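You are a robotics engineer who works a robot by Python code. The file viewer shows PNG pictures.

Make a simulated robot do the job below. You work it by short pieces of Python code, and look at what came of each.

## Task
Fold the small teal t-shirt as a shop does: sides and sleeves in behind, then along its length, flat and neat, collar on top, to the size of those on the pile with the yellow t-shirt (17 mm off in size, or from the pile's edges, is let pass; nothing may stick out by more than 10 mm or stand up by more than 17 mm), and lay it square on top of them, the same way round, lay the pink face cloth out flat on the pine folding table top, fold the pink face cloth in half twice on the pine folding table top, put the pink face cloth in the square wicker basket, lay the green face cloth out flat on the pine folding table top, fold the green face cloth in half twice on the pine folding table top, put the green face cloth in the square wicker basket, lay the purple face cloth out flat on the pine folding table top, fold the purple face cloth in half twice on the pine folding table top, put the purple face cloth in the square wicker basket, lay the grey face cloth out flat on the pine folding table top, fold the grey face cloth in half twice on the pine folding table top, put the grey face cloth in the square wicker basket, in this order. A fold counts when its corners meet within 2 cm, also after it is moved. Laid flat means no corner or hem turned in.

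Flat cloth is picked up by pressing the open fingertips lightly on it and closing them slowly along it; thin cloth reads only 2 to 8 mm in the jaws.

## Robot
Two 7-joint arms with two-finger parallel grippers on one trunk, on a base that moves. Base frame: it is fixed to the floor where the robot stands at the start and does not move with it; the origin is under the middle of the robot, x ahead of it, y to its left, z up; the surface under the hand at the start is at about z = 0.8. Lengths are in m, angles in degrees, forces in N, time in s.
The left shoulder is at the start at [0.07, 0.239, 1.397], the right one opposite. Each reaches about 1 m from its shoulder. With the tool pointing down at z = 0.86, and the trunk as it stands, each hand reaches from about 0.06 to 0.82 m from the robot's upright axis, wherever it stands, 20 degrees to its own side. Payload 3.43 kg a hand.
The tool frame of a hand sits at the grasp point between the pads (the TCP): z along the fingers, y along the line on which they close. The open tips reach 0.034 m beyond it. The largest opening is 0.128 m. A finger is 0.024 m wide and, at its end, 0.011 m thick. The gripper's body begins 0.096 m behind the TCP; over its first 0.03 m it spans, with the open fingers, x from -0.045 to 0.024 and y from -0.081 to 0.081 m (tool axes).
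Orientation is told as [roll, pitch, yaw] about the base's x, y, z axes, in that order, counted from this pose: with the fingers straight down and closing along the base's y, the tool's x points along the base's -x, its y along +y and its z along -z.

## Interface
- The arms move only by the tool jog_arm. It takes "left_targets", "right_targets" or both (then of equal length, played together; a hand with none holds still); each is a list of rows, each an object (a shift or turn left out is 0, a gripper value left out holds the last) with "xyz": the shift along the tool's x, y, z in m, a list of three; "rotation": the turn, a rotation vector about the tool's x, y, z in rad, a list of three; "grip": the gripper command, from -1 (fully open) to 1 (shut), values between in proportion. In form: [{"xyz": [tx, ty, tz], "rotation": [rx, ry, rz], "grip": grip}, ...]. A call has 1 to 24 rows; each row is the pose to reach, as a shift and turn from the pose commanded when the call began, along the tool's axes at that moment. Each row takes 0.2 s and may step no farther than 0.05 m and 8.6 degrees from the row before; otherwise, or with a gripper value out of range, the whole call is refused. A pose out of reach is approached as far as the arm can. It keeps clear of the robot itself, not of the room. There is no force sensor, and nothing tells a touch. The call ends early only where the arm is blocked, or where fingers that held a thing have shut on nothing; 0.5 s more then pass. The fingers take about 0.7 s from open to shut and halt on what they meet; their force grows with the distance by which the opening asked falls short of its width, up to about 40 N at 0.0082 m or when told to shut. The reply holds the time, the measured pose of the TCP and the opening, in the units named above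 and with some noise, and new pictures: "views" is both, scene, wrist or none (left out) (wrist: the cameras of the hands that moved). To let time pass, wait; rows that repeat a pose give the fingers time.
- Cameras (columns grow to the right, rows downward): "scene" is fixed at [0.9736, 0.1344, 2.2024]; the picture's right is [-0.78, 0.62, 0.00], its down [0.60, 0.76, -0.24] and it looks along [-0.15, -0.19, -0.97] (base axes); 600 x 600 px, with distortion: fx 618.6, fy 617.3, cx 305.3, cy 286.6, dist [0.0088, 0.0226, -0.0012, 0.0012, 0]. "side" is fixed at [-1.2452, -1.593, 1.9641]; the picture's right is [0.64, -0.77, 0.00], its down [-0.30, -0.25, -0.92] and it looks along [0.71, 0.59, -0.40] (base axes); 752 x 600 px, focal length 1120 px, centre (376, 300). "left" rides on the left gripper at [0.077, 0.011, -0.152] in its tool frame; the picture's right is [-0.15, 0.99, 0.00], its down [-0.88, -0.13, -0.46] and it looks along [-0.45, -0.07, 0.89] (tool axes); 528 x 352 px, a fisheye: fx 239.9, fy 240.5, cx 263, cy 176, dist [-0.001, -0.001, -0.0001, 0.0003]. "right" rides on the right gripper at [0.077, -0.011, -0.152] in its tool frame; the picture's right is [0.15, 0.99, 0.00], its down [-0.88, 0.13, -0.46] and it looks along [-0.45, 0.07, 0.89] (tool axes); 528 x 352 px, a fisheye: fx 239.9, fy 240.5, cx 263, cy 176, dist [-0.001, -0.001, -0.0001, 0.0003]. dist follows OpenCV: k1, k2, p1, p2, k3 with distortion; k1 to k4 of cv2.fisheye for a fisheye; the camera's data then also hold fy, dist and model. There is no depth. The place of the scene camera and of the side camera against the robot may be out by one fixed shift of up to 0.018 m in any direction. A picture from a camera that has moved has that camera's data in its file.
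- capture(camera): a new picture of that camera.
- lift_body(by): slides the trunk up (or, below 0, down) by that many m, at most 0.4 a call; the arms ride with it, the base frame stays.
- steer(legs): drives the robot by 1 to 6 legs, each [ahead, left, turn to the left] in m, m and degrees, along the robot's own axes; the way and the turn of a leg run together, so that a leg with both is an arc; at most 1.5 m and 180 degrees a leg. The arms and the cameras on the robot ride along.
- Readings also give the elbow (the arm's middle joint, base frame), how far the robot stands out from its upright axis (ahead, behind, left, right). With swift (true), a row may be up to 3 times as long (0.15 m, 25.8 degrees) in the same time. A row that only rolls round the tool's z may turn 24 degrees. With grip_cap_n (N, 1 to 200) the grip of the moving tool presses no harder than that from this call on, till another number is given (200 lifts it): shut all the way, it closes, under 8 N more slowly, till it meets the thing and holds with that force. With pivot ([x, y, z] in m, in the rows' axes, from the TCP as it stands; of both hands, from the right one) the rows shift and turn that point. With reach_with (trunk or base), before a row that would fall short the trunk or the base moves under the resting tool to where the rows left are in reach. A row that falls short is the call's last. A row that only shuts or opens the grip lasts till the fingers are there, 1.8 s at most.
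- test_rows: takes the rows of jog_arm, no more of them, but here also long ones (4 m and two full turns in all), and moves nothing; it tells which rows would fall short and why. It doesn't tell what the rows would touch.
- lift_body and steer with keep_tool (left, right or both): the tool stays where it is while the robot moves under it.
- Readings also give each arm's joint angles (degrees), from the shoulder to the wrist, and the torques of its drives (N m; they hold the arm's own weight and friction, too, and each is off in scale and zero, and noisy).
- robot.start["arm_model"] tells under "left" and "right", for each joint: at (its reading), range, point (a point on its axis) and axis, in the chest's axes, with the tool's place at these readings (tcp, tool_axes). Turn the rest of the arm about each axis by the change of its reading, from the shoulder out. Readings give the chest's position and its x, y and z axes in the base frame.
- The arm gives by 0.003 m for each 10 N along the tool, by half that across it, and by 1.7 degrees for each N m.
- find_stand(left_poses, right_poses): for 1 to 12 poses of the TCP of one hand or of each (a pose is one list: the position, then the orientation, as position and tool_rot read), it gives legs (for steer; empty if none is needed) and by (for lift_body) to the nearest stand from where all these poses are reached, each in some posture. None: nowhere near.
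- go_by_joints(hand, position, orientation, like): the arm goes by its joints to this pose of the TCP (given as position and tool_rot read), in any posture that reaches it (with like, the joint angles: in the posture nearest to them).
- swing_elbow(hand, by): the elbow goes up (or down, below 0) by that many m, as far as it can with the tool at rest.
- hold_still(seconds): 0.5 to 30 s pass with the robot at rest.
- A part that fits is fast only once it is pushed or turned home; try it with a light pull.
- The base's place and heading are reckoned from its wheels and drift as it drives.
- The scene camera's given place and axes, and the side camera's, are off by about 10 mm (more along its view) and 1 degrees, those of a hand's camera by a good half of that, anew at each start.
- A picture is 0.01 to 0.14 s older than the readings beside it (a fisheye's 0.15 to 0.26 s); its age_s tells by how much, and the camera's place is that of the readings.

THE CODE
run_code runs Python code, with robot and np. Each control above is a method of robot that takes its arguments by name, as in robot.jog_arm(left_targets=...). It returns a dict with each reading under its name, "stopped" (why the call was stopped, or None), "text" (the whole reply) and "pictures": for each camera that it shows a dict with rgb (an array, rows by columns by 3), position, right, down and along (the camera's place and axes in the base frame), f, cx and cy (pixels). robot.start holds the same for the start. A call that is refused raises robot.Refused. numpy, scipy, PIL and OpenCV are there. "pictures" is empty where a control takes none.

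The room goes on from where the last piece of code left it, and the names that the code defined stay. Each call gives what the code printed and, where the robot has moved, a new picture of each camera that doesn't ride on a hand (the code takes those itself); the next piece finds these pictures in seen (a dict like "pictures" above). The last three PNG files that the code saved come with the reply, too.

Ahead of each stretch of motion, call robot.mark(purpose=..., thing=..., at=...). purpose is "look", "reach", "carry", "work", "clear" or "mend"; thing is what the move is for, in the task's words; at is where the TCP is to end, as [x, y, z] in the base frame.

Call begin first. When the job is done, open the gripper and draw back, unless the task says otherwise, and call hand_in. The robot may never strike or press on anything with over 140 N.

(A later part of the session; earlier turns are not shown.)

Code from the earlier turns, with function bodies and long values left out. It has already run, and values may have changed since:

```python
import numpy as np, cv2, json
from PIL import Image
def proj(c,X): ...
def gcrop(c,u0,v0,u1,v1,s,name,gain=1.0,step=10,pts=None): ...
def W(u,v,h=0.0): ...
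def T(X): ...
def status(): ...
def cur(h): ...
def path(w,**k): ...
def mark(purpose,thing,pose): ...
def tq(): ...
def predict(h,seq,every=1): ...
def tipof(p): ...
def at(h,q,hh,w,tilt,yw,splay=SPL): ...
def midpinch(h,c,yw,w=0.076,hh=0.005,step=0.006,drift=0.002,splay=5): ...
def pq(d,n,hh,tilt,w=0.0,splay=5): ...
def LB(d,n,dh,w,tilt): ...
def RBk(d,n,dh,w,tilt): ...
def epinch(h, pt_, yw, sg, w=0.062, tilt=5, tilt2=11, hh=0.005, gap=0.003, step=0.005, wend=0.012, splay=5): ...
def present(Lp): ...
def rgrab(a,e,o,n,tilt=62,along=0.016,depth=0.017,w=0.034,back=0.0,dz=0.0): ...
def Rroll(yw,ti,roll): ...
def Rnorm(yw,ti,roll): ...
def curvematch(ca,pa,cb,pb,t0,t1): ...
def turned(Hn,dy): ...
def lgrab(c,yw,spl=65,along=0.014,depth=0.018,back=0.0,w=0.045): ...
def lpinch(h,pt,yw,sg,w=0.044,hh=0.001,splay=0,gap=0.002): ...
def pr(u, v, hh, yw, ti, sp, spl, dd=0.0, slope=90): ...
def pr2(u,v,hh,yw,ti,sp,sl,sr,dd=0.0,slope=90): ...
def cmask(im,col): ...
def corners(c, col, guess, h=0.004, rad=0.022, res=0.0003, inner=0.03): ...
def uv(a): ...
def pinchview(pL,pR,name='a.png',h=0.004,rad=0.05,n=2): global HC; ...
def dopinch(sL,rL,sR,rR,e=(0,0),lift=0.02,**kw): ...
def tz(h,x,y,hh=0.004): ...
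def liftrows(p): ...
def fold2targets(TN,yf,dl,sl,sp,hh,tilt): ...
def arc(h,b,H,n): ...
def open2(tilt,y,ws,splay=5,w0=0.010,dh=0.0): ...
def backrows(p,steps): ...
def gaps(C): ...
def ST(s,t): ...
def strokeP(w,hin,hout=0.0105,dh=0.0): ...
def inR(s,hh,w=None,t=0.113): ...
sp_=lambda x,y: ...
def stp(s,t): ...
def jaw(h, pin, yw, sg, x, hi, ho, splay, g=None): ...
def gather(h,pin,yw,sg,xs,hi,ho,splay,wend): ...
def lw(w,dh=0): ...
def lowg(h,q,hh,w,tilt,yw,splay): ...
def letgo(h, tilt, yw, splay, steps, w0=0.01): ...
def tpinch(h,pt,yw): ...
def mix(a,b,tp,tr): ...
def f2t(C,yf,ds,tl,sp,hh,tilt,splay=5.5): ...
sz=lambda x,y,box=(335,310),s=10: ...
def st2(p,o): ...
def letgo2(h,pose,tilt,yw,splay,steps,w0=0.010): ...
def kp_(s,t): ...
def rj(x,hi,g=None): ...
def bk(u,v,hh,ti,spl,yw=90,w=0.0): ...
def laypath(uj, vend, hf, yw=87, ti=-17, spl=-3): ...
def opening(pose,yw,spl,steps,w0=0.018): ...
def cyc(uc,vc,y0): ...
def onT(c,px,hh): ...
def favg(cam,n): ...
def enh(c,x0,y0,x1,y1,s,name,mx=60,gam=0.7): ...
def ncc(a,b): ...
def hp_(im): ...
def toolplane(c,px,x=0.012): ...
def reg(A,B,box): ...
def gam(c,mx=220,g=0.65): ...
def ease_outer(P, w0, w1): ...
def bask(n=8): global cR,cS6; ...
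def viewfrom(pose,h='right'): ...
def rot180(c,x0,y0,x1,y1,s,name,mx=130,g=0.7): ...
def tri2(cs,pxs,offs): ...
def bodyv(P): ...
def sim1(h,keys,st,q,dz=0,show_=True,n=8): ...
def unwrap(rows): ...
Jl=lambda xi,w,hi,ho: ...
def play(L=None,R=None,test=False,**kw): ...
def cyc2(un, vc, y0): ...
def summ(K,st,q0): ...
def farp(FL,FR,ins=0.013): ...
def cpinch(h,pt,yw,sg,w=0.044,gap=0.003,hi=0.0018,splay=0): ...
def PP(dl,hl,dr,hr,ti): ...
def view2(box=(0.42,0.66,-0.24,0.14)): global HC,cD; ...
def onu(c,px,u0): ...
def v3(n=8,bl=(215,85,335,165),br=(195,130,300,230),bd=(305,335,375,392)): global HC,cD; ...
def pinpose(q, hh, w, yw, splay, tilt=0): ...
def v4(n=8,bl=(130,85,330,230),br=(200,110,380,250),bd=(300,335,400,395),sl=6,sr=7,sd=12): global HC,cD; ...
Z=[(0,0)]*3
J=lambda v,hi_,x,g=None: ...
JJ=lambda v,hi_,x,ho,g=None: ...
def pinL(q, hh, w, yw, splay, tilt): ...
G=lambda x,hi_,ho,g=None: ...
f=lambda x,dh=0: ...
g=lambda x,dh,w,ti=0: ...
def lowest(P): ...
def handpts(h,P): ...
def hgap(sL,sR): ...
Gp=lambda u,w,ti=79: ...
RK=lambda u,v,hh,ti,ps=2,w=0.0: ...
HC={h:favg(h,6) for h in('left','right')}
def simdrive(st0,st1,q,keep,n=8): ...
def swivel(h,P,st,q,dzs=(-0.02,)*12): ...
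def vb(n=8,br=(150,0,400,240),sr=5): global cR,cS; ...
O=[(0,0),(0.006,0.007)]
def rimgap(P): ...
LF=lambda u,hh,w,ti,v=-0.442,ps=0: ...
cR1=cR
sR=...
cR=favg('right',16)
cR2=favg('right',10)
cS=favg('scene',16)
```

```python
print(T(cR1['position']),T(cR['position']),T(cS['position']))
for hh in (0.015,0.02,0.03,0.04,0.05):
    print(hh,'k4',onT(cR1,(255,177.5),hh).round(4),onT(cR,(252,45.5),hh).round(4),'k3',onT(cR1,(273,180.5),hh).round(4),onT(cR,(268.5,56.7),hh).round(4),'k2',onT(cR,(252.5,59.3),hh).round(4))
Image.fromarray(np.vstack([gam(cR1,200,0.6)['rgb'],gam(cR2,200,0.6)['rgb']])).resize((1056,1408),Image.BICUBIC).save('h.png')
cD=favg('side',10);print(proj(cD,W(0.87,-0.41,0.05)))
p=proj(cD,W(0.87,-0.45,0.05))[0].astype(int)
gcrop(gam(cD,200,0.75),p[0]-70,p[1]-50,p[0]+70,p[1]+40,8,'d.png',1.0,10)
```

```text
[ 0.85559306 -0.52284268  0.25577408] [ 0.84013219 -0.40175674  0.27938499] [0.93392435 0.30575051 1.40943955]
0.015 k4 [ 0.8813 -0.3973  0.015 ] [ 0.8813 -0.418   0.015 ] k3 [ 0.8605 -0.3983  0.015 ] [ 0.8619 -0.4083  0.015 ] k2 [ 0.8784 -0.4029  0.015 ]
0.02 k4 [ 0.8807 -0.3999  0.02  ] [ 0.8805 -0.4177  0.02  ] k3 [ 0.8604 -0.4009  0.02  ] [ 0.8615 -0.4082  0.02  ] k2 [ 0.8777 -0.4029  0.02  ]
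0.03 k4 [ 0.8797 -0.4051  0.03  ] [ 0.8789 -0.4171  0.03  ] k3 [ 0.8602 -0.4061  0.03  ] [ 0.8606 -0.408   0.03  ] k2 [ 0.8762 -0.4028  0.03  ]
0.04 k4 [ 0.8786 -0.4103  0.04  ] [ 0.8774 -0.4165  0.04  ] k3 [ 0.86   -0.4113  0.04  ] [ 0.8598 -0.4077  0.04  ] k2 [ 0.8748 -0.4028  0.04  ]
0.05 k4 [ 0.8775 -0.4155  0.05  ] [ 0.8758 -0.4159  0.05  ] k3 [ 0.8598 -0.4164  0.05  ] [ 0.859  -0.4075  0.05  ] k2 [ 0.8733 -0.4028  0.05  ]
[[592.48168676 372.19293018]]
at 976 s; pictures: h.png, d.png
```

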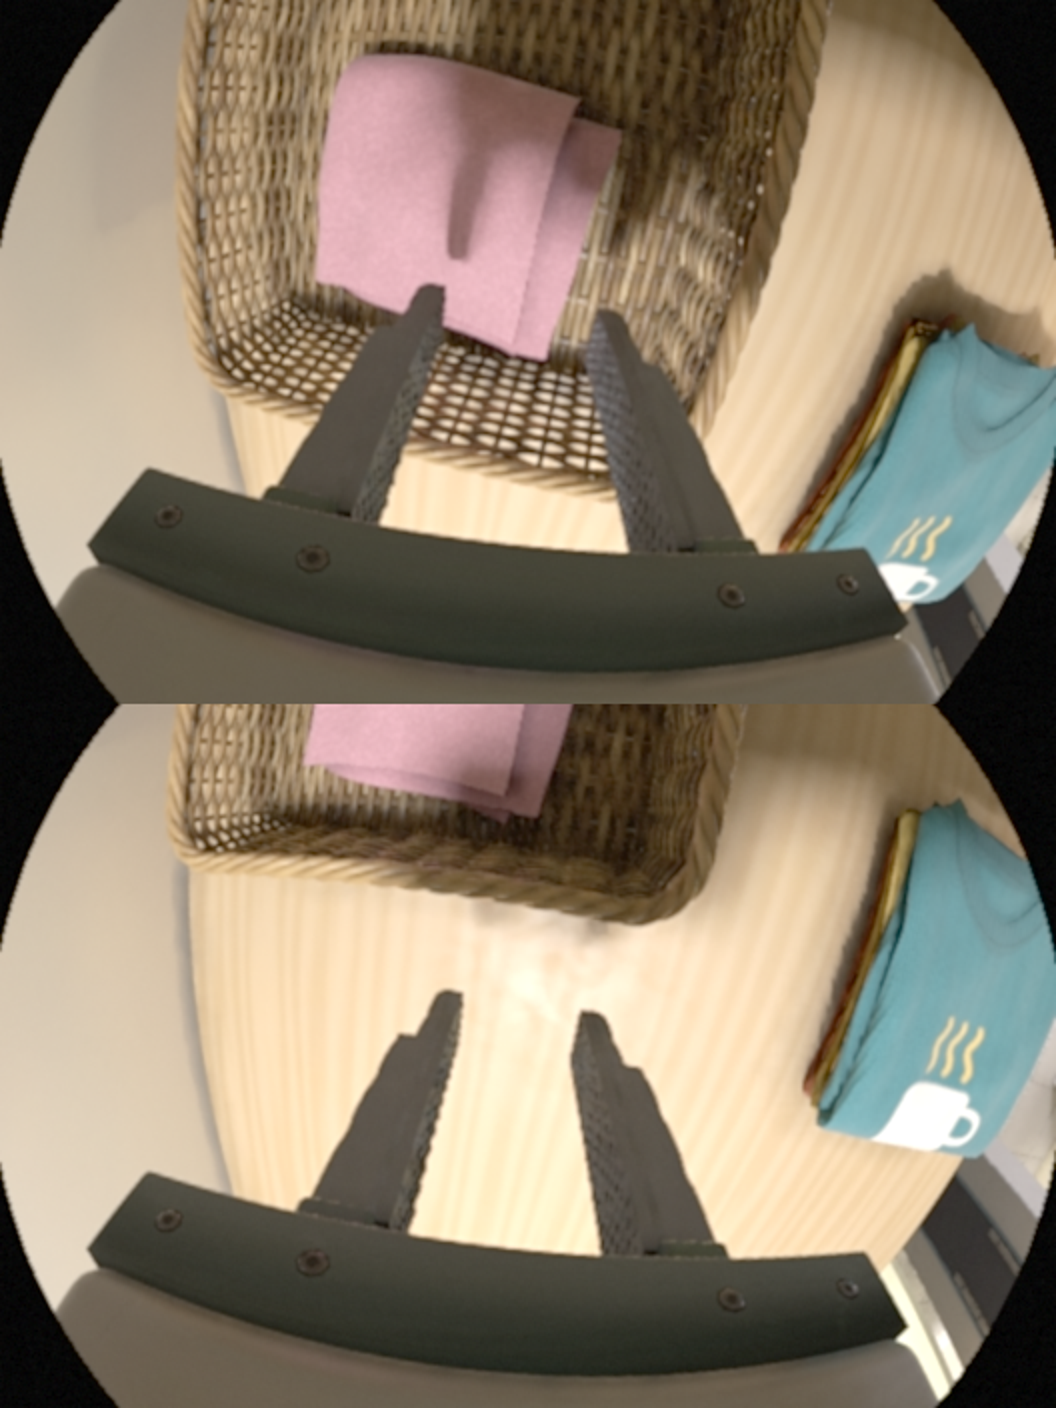

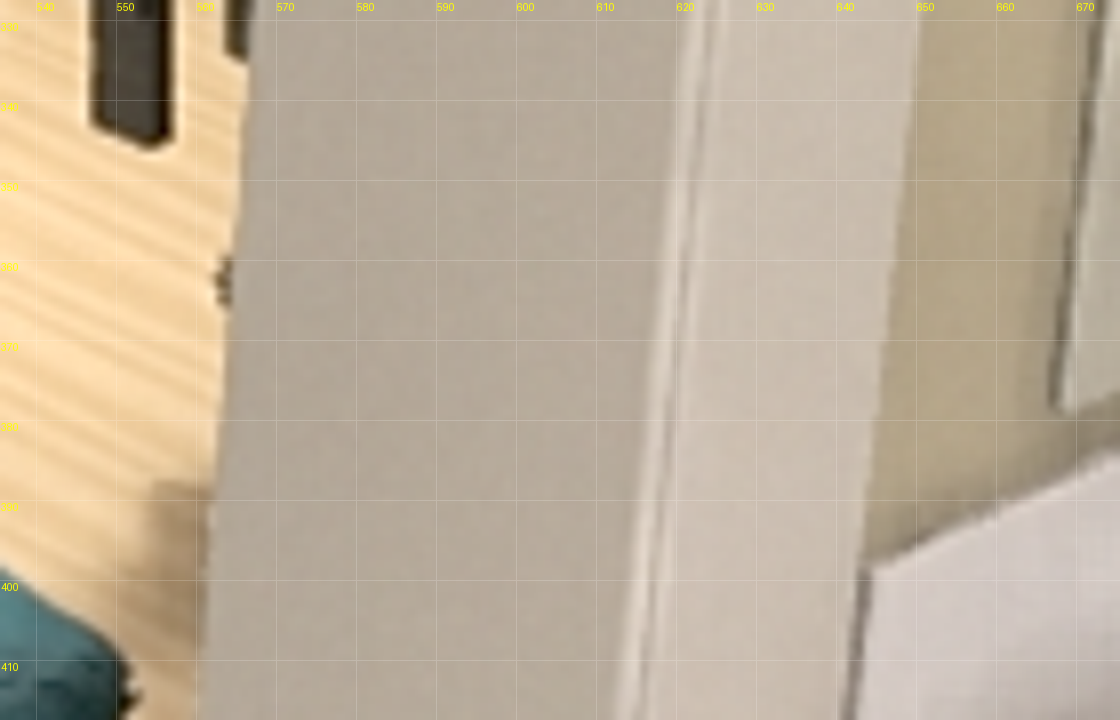

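```python
cS=favg('scene',30)
gcrop(gam(cS,170,0.75),120,135,180,175,20,'s.png',1.0,5)
gcrop(gam(cR2,200,0.6),145,10,280,70,10,'f.png',1.0,5)
gcrop(gam(cR1,200,0.6),150,10,320,190,7,'e.png',1.0,10)
```

```text
at 976 s; pictures: s.png, f.png, e.png
```

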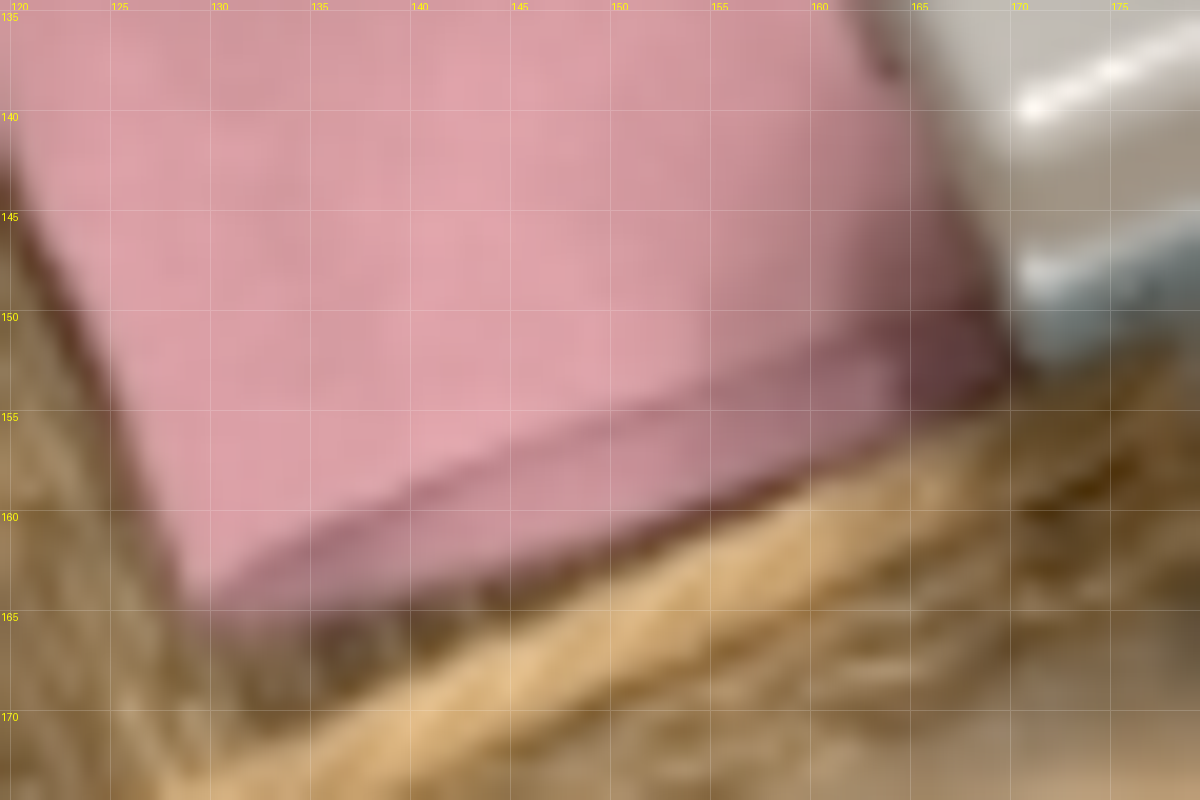

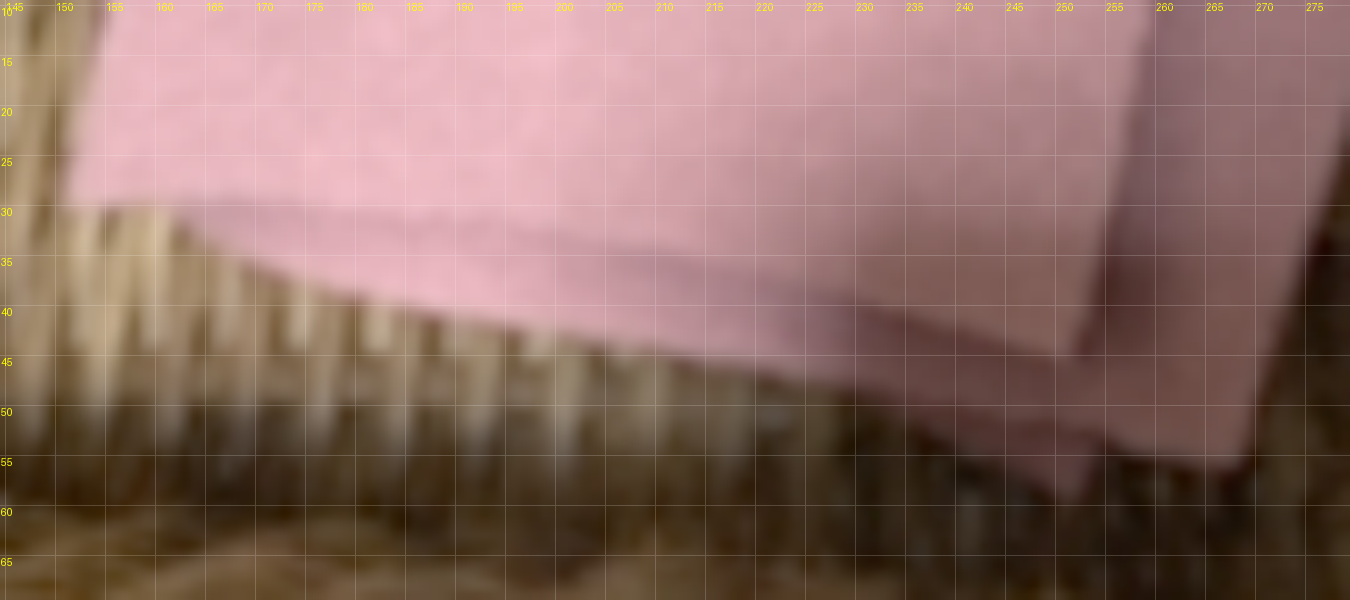

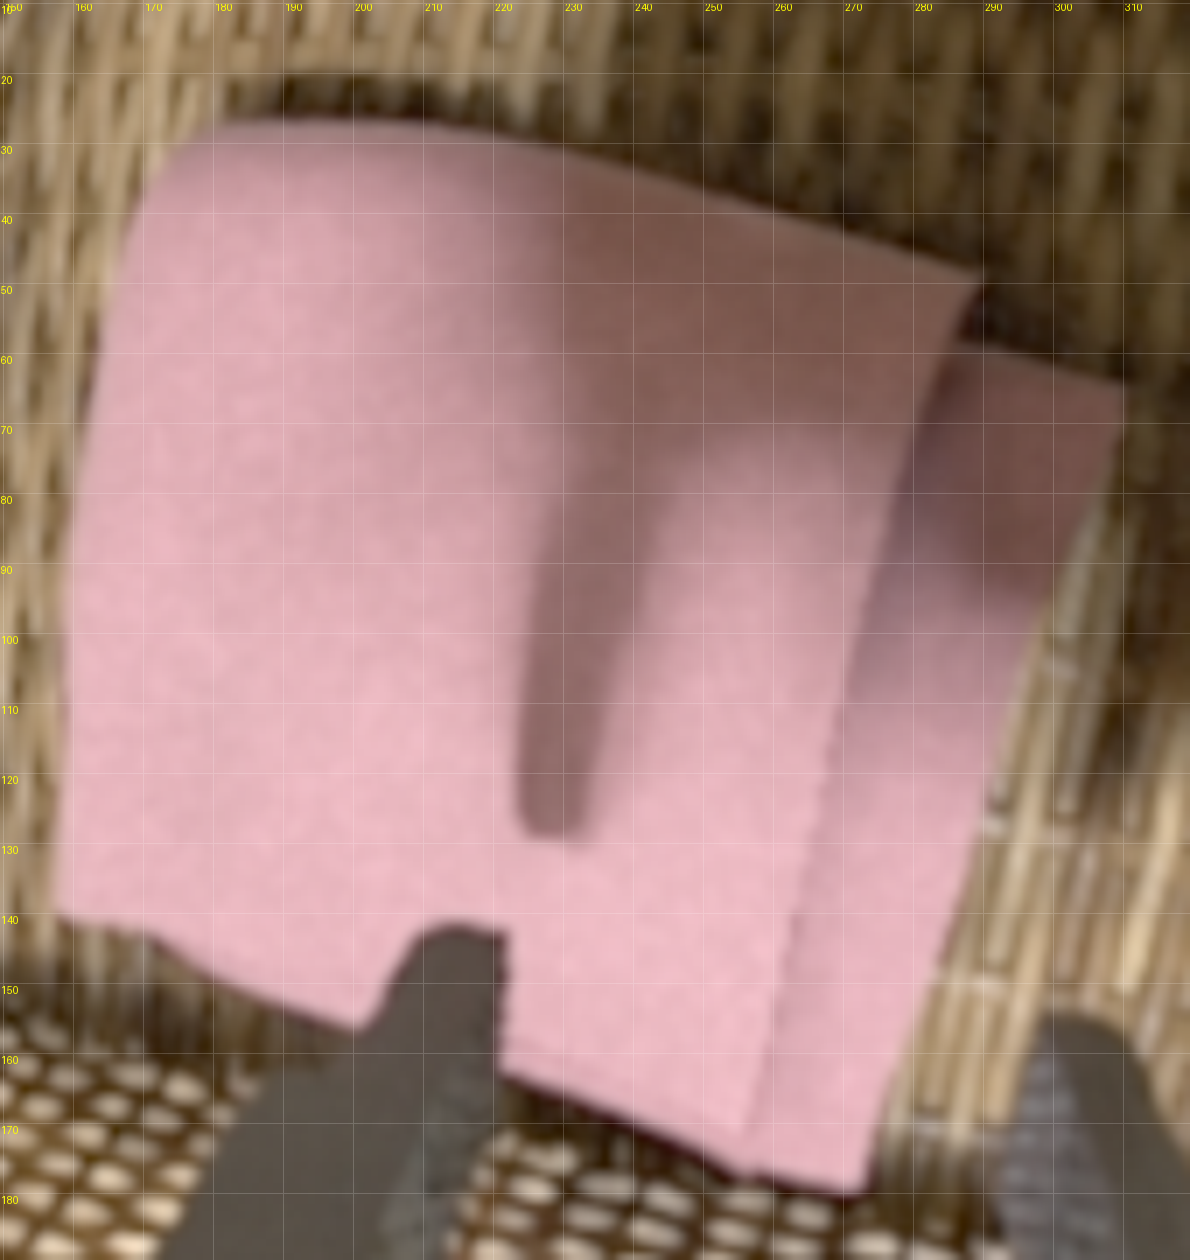

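```python
print('far-left corner',tri2([cR1,cR2],[(157,140),(150.7,30)],[(0,0),(0,0)]), tri2([cR2,cS],[(150.7,30),(128.7,164.7)],O), tri2([cR1,cS],[(157,140),(128.7,164.7)],O))
print('loop end outer',tri2([cR1,cS],[(289.5,49),(157.5,106)],O),'inner',tri2([cR1,cS],[(310.5,65),(167.5,105)],O))
def edgeh(pxs,line_):
    L_=np.array(line_,float)
    for px in pxs:
        best=None
        for hh in np.arange(0,0.08,0.0005):
            X_=onT(cR2,px,hh);p=proj(cS,W(X_[0]+0.006,X_[1]+0.007,hh))[0]
            d=abs(np.interp(p[0],L_[:,0],L_[:,1])-p[1])
            if best is None or d<best[0]: best=(d,X_.round(4),p.round(1))
        print(px,best[1],best[2])
print('top');edgeh([(170,29.5),(190,31.8),(210,34.8),(230,39.2),(245,43.7)],[(130.5,164),(135,160.8),(140,158.6),(145,156.6),(150,154.9),(155,153.2),(160,151.6),(165,150.1),(169,149)])
print('third');edgeh([(170,36.5),(190,41.3),(210,45),(230,48.5)],[(130,165.6),(135,165.2),(140,164.2),(145,162.8),(150,161.3),(155,159.5),(160,157.6),(165,155.7),(169,154.2)])
```

```text
far-left corner (array([ 0.9941, -0.4283,  0.0358]), [0.0004, 0.0004]) (array([ 0.9942, -0.4297,  0.0375]), [0.0021, 0.0021]) (array([ 0.9941, -0.43  ,  0.039 ]), [0.0015, 0.0015])
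loop end outer (array([ 0.8688, -0.539 ,  0.037 ]), [0.0011, 0.0011]) inner (array([ 0.8474, -0.5281,  0.0408]), [0.0001, 0.0001])
top
(170, 29.5) [ 0.9617 -0.4268  0.0495] [141.3 158.1]
(190, 31.8) [ 0.9391 -0.4246  0.0495] [150.4 154.8]
(210, 34.8) [ 0.9184 -0.4226  0.048 ] [158.9 152. ]
(230, 39.2) [ 0.8982 -0.4198  0.047 ] [167.2 149.4]
(245, 43.7) [ 0.8843 -0.4174  0.0405] [173.5 149. ]
third
(170, 36.5) [ 0.9675 -0.4204  0.0365] [141.6 163.7]
(190, 41.3) [ 0.9426 -0.4155  0.038 ] [151.8 160.6]
(210, 45) [ 0.9199 -0.4128  0.039 ] [160.9 157.3]
(230, 48.5) [ 0.8989 -0.411   0.0385] [169.3 154.2]
at 976 s; pictures: none, as the robot has not moved
```

```python
for k,v_ in list(globals().items()):
    if isinstance(v_,dict) and 'rgb' in v_: print(k,v_['rgb'].shape,T(v_['position']).round(3))
    elif isinstance(v_,dict) and v_ and all(isinstance(x,dict) and 'rgb' in x for x in v_.values()): print(k,{a:T(b['position']).round(3).tolist() for a,b in v_.items()})
import os,time;print([(x,int(time.time()-os.path.getmtime(x))) for x in os.listdir('.') if x.endswith('png')])
```

```text
seen {'scene': [0.932, 0.312, 1.404], 'side': [-0.929, -1.796, 1.166]}
C0 {'scene': [0.934, 0.306, 1.409], 'side': [-0.933, -1.805, 1.172], 'left': [0.522, 0.401, 0.347], 'right': [0.431, -0.16, 0.416]}
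cR (352, 528, 3) [ 0.84  -0.402  0.279]
HC {'left': [0.56, 0.155, 0.265], 'right': [0.723, -0.275, 0.359]}
SC (600, 600, 3) [0.934 0.306 1.409]
SD (600, 752, 3) [-0.933 -1.805  1.172]
R_ (352, 528, 3) [ 0.732 -0.193  0.223]
L_ (352, 528, 3) [ 0.438 -0.176  0.236]
L3 (352, 528, 3) [0.411 0.071 0.242]
L4 (352, 528, 3) [0.36  0.078 0.242]
R4 (352, 528, 3) [ 0.299 -0.196  0.236]
L5 (352, 528, 3) [ 0.433 -0.098  0.192]
R5 (352, 528, 3) [ 0.303 -0.292  0.237]
L6 (352, 528, 3) [0.253 0.073 0.108]
R6 (352, 528, 3) [ 0.258 -0.201  0.102]
L7 (352, 528, 3) [ 0.711 -0.213  0.426]
R7 (352, 528, 3) [ 0.442 -0.258  0.42 ]
L8 (352, 528, 3) [ 0.714 -0.441  0.328]
R8 (352, 528, 3) [ 0.439 -0.438  0.325]
L9 (352, 528, 3) [ 0.712 -0.533  0.234]
R9 (352, 528, 3) [ 0.438 -0.529  0.232]
La (352, 528, 3) [ 0.712 -0.478  0.275]
Ra (352, 528, 3) [ 0.439 -0.477  0.269]
Lb (352, 528, 3) [ 0.724 -0.349  0.275]
Rb (352, 528, 3) [ 0.433 -0.347  0.27 ]
SDa (600, 752, 3) [-0.933 -1.805  1.172]
HCa {'left': [0.652, -0.177, 0.187], 'right': [0.586, -0.399, 0.227]}
SDb (600, 752, 3) [-0.933 -1.805  1.172]
HCb (352, 528, 3) [ 0.652 -0.177  0.187]
Rc0 (352, 528, 3) [ 0.585 -0.504  0.23 ]
Lc (352, 528, 3) [0.416 0.092 0.271]
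Rc_ (352, 528, 3) [0.696 0.203 0.301]
RB (352, 528, 3) [ 0.903 -0.43   0.287]
cl (352, 528, 3) [0.398 0.106 0.181]
cr (352, 528, 3) [0.662 0.058 0.199]
c2 (352, 528, 3) [ 0.98  -0.476  0.196]
c3 (600, 600, 3) [0.934 0.306 1.409]
cL (352, 528, 3) [0.383 0.036 0.194]
Rc (352, 528, 3) [ 0.938 -0.521  0.394]
RA (352, 528, 3) [ 0.974 -0.458  0.243]
cS (600, 600, 3) [0.934 0.306 1.409]
cS2 (600, 600, 3) [0.934 0.306 1.409]
cS3 (600, 600, 3) [0.934 0.306 1.409]
cS4 (600, 600, 3) [0.934 0.306 1.409]
cS5 (600, 600, 3) [0.934 0.306 1.409]
cS6 (600, 600, 3) [0.934 0.306 1.409]
cD (600, 752, 3) [-0.933 -1.805  1.172]
cR1 (352, 528, 3) [ 0.856 -0.523  0.256]
cR2 (352, 528, 3) [ 0.84  -0.402  0.279]
[('o3.png', 22995), ('r1.png', 11915), ('r.png', 2571), ('t.png', 3308), ('l2.png', 17685), ('a.png', 693), ('g.png', 5314), ('c.png', 17685), ('s.png', 61), ('h.png', 105), ('p.png', 14066), ('o1.png', 22996), ('d.png', 100), ('l.png', 2527), ('z.png', 2968), ('e.png', 60), ('u.png', 4103), ('o2.png', 22996), ('r0.png', 11915), ('f.png', 61), ('b.png', 692)]
at 976 s; pictures: none, as the robot has not moved
```

```python
Image.fromarray(np.vstack([np.clip(HC[h]['rgb']*1.15,0,255).astype(np.uint8) for h in('left','right')])).resize((1056,1408),Image.BICUBIC).save('h.png')
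Image.open('a.png').save('a2.png');Image.open('b.png').save('b2.png')
```

```text
at 976 s; pictures: h.png, a2.png, b2.png
```

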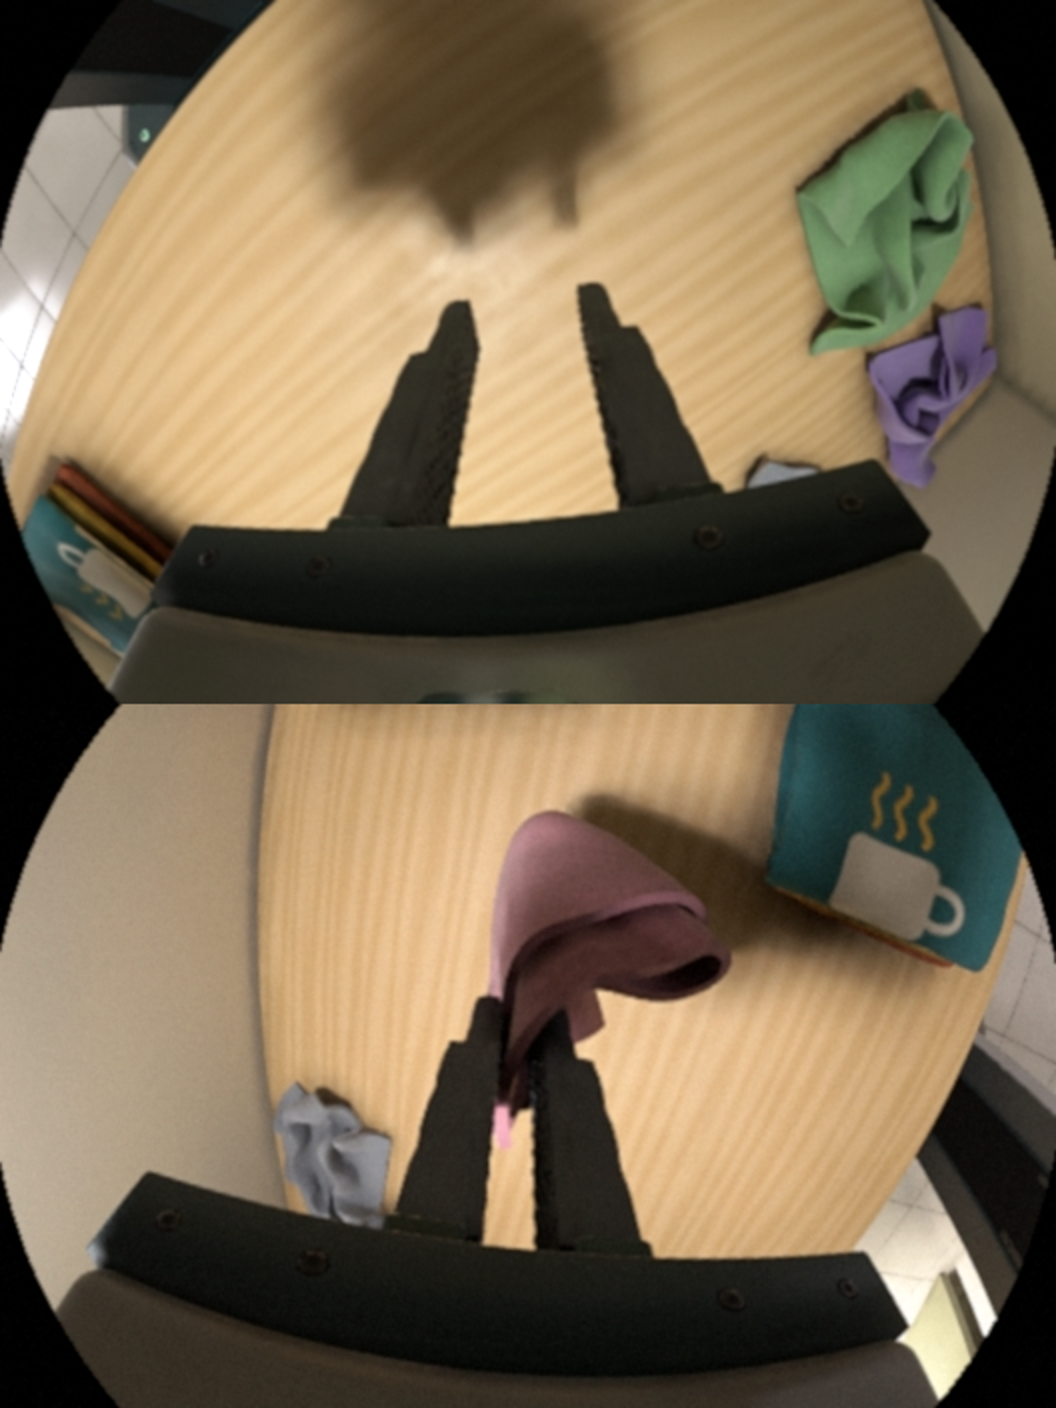

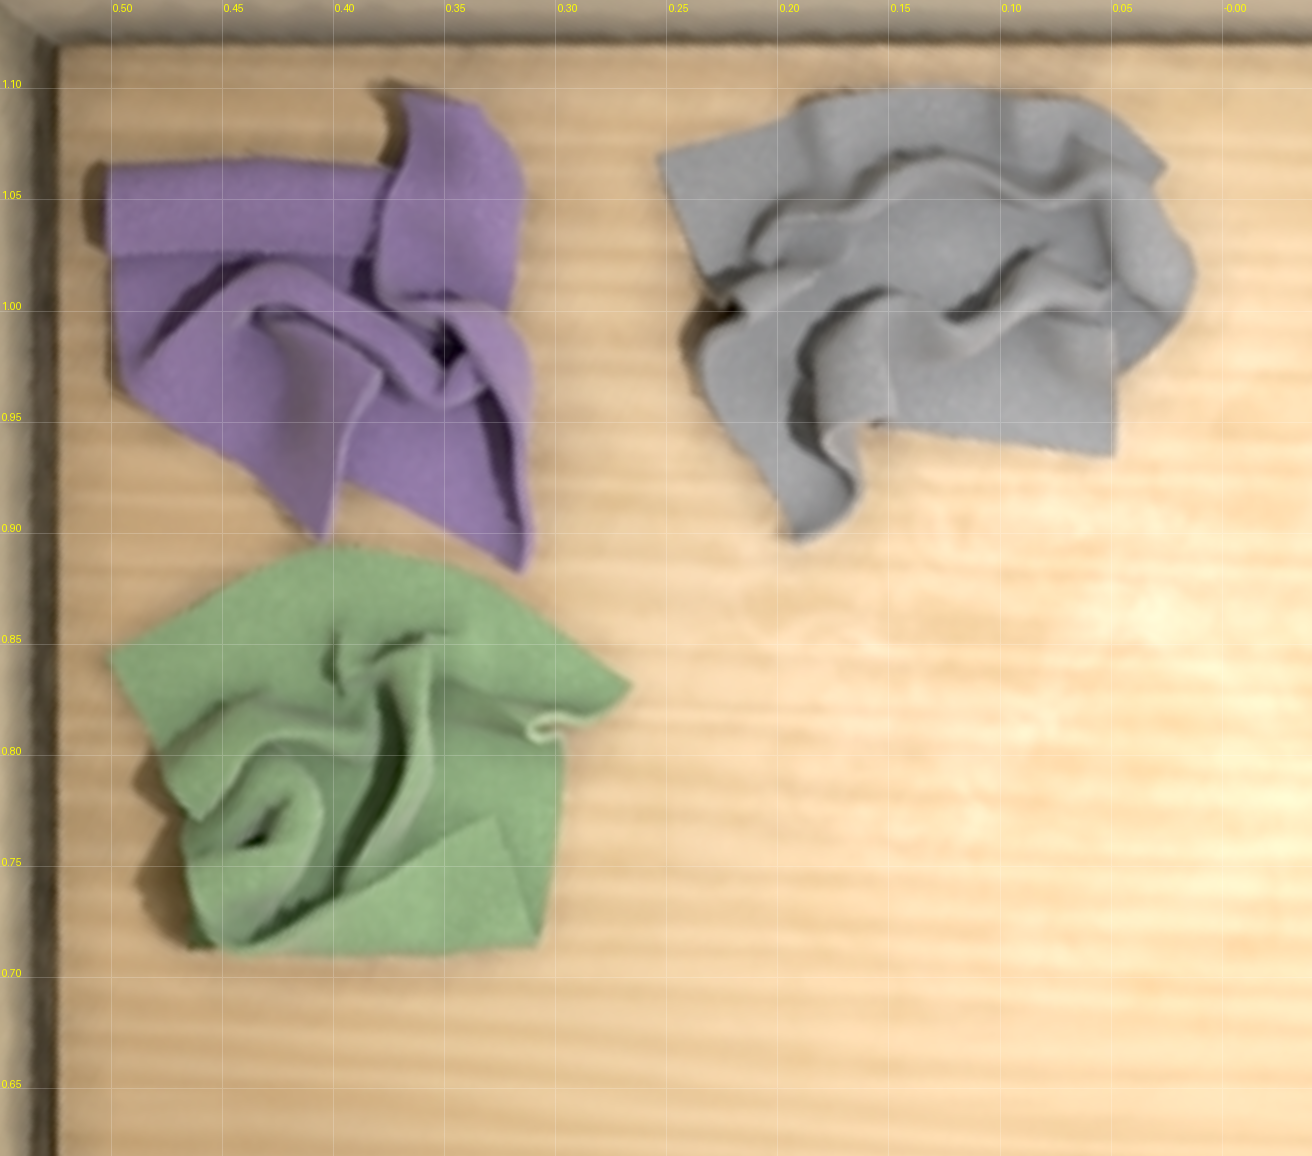

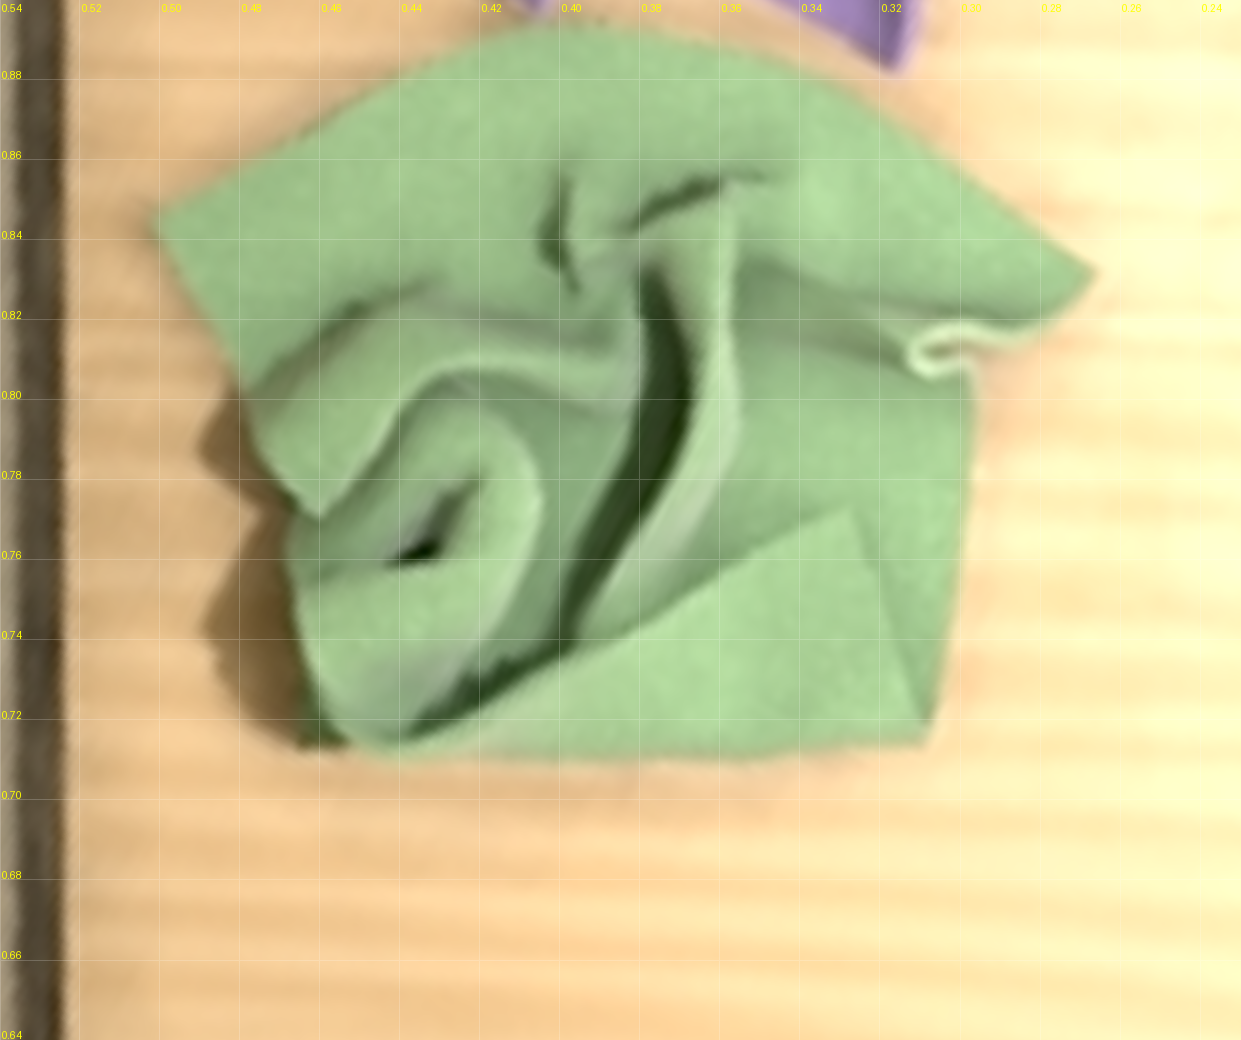

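```python
A1=RK(0.89,-0.40,0.118,16,0,0.02);A2=RK(0.945,-0.462,0.09,26,0,0.0);A3=RK(0.955,-0.468,0.066,28,0,0.0)
s=path([cur('right'),A1,A2,A3],step=0.03)
print(len(s),[rimgap(x) for x in s],rimgap(RK(0.955,-0.468,0.025,28,0,0.0)),bodyv(A3));predict('right',s+[RK(0.955,-0.468,0.025,28,0,0.0)]);print(lowest(A3))
```

```text
8 [(0.041, 0.029), (0.058, 0.016), (0.076, 0.018), (0.095, 0.02), (0.108, 0.033), (0.094, 0.05), (0.077, 0.065), (0.067, 0.066)] (0.041, 0.039) -0.49200000000000005
right elbow v range -0.5 -0.45 h min 0.28 end [ 0.49 -0.48  0.28] q [28, 29, -18, 70, 30, -64, -83] res 0.0
[ 0.94528758 -0.456       0.06083581]
at 976 s; pictures: none, as the robot has not moved
```

```python
mark('mend','pink face cloth',RK(0.955,-0.468,0.028,28,0,0.0))
r=play(R=s,grip_cap_n=30);status()
cR3=favg('right',8);cS=favg('scene',16)
gcrop(gam(cR3,200,0.6),150,60,400,260,5,'f.png',1.0,10)
gcrop(gam(cS,170,0.75),95,95,195,185,12,'s.png',1.0,10)
```

```text
left tcp [0.6303 0.1249 0.119 ] err [ 0.6 -0.4 -0.3] ori [-30.2   7.   -3.8] w 0.042 elbow [0.55 0.43 0.36] q [49, 38, -84, 124, 47, -98, 53]
right tcp [ 0.9393 -0.4676  0.096 ] err [ 0.3  0.4 -0. ] ori [ 90.2   0.1 -27.7] w 0.0 elbow [ 0.49 -0.5   0.28] q [28, 31, -18, 77, 31, -71, -81]
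t 978.2 stopped None chest z 1.3952
at 978 s; pictures: scene, side, f.png, s.png
```

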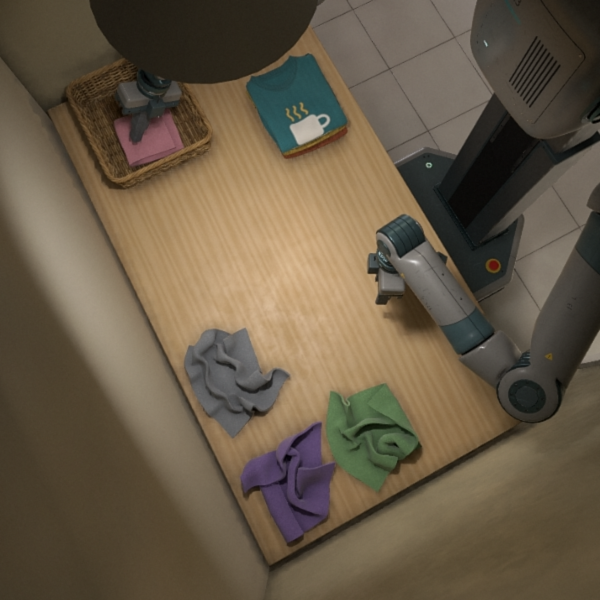

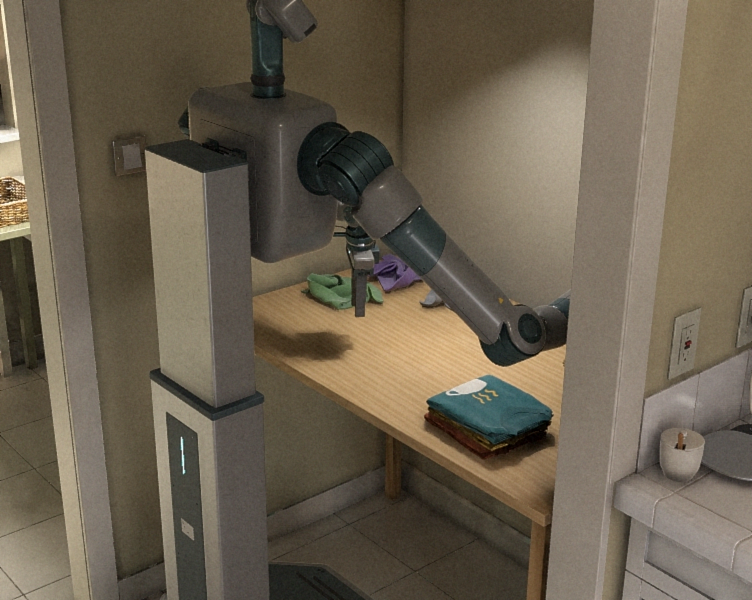

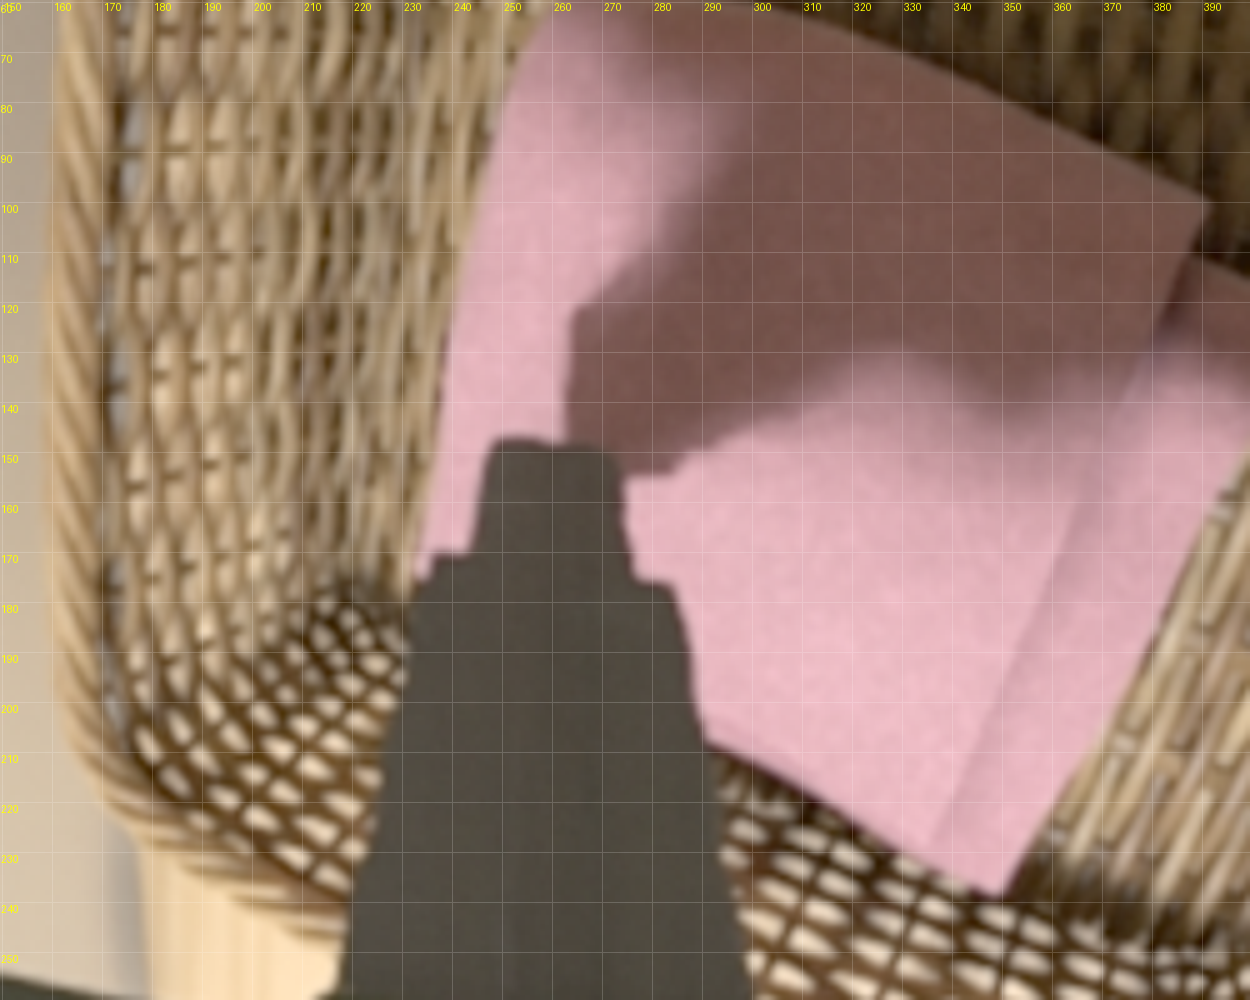

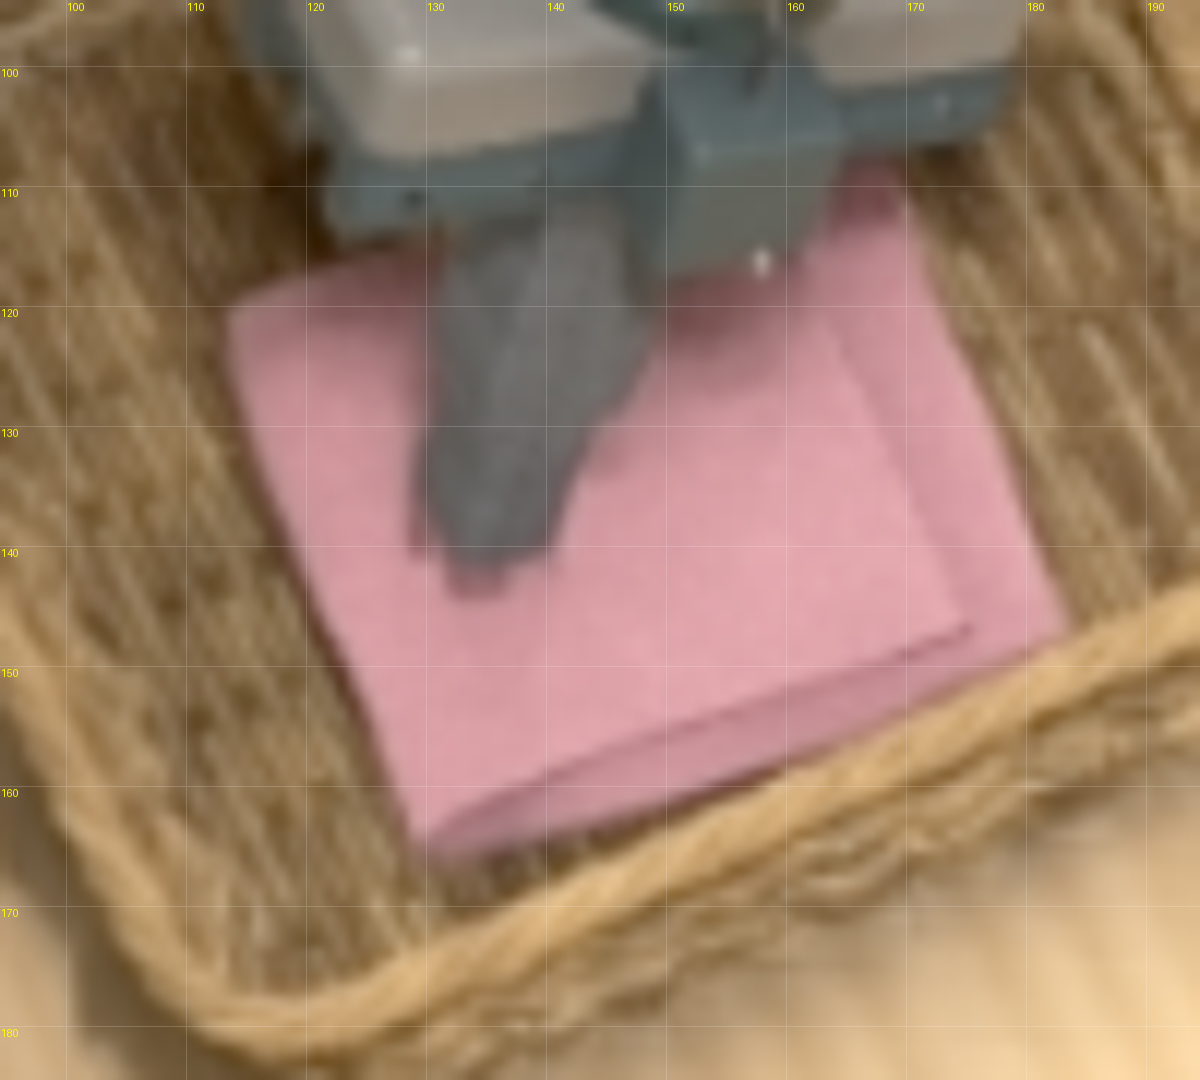

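```python
O3=[(0,0),(0,0),(0.006,0.007)]
print('k4',tri2([cR2,cS],[(252,45.5),(175.7,146.8)],O),'k3',tri2([cR2,cS],[(268.5,56.7),(183.7,147.3)],O),tri2([cR2,cR3],[(268.5,56.7),(350,239)],[(0,0),(0,0)]))
print('inner loop end',tri2([cR1,cR3],[(289.5,49),(391.5,100.5)],[(0,0),(0,0)]))
P1=RK(0.955,-0.468,0.036,28,0,0.0)
r=play(R=path([cur('right'),P1],step=0.012));status()
cR4=favg('right',8);cS=favg('scene',16)
gcrop(gam(cR4,200,0.6),180,40,440,280,5,'f.png',1.0,10)
gcrop(gam(cS,170,0.75),95,95,195,185,12,'s.png',1.0,10)
```

```text
k4 (array([ 0.8769, -0.4163,  0.047 ]), [0.0006, 0.0006]) k3 (array([ 0.8603, -0.4078,  0.0442]), [0.0008, 0.0008]) (array([ 0.8613, -0.4079,  0.0285]), [0.0006, 0.0006])
inner loop end (array([ 0.8689, -0.5396,  0.022 ]), [0.0005, 0.0005])
left tcp [0.6302 0.1249 0.1191] err [ 0.5 -0.4 -0.2] ori [-30.2   7.   -3.9] w 0.042 elbow [0.55 0.43 0.36] q [49, 38, -84, 124, 47, -98, 53]
right tcp [ 0.9398 -0.4675  0.0665] err [0.8 0.5 0.5] ori [ 90.2  -0.  -27.8] w 0.0 elbow [ 0.49 -0.49  0.28] q [28, 30, -18, 73, 31, -66, -82]
t 979.3 stopped None chest z 1.3952
at 979 s; pictures: scene, side, f.png, s.png
```

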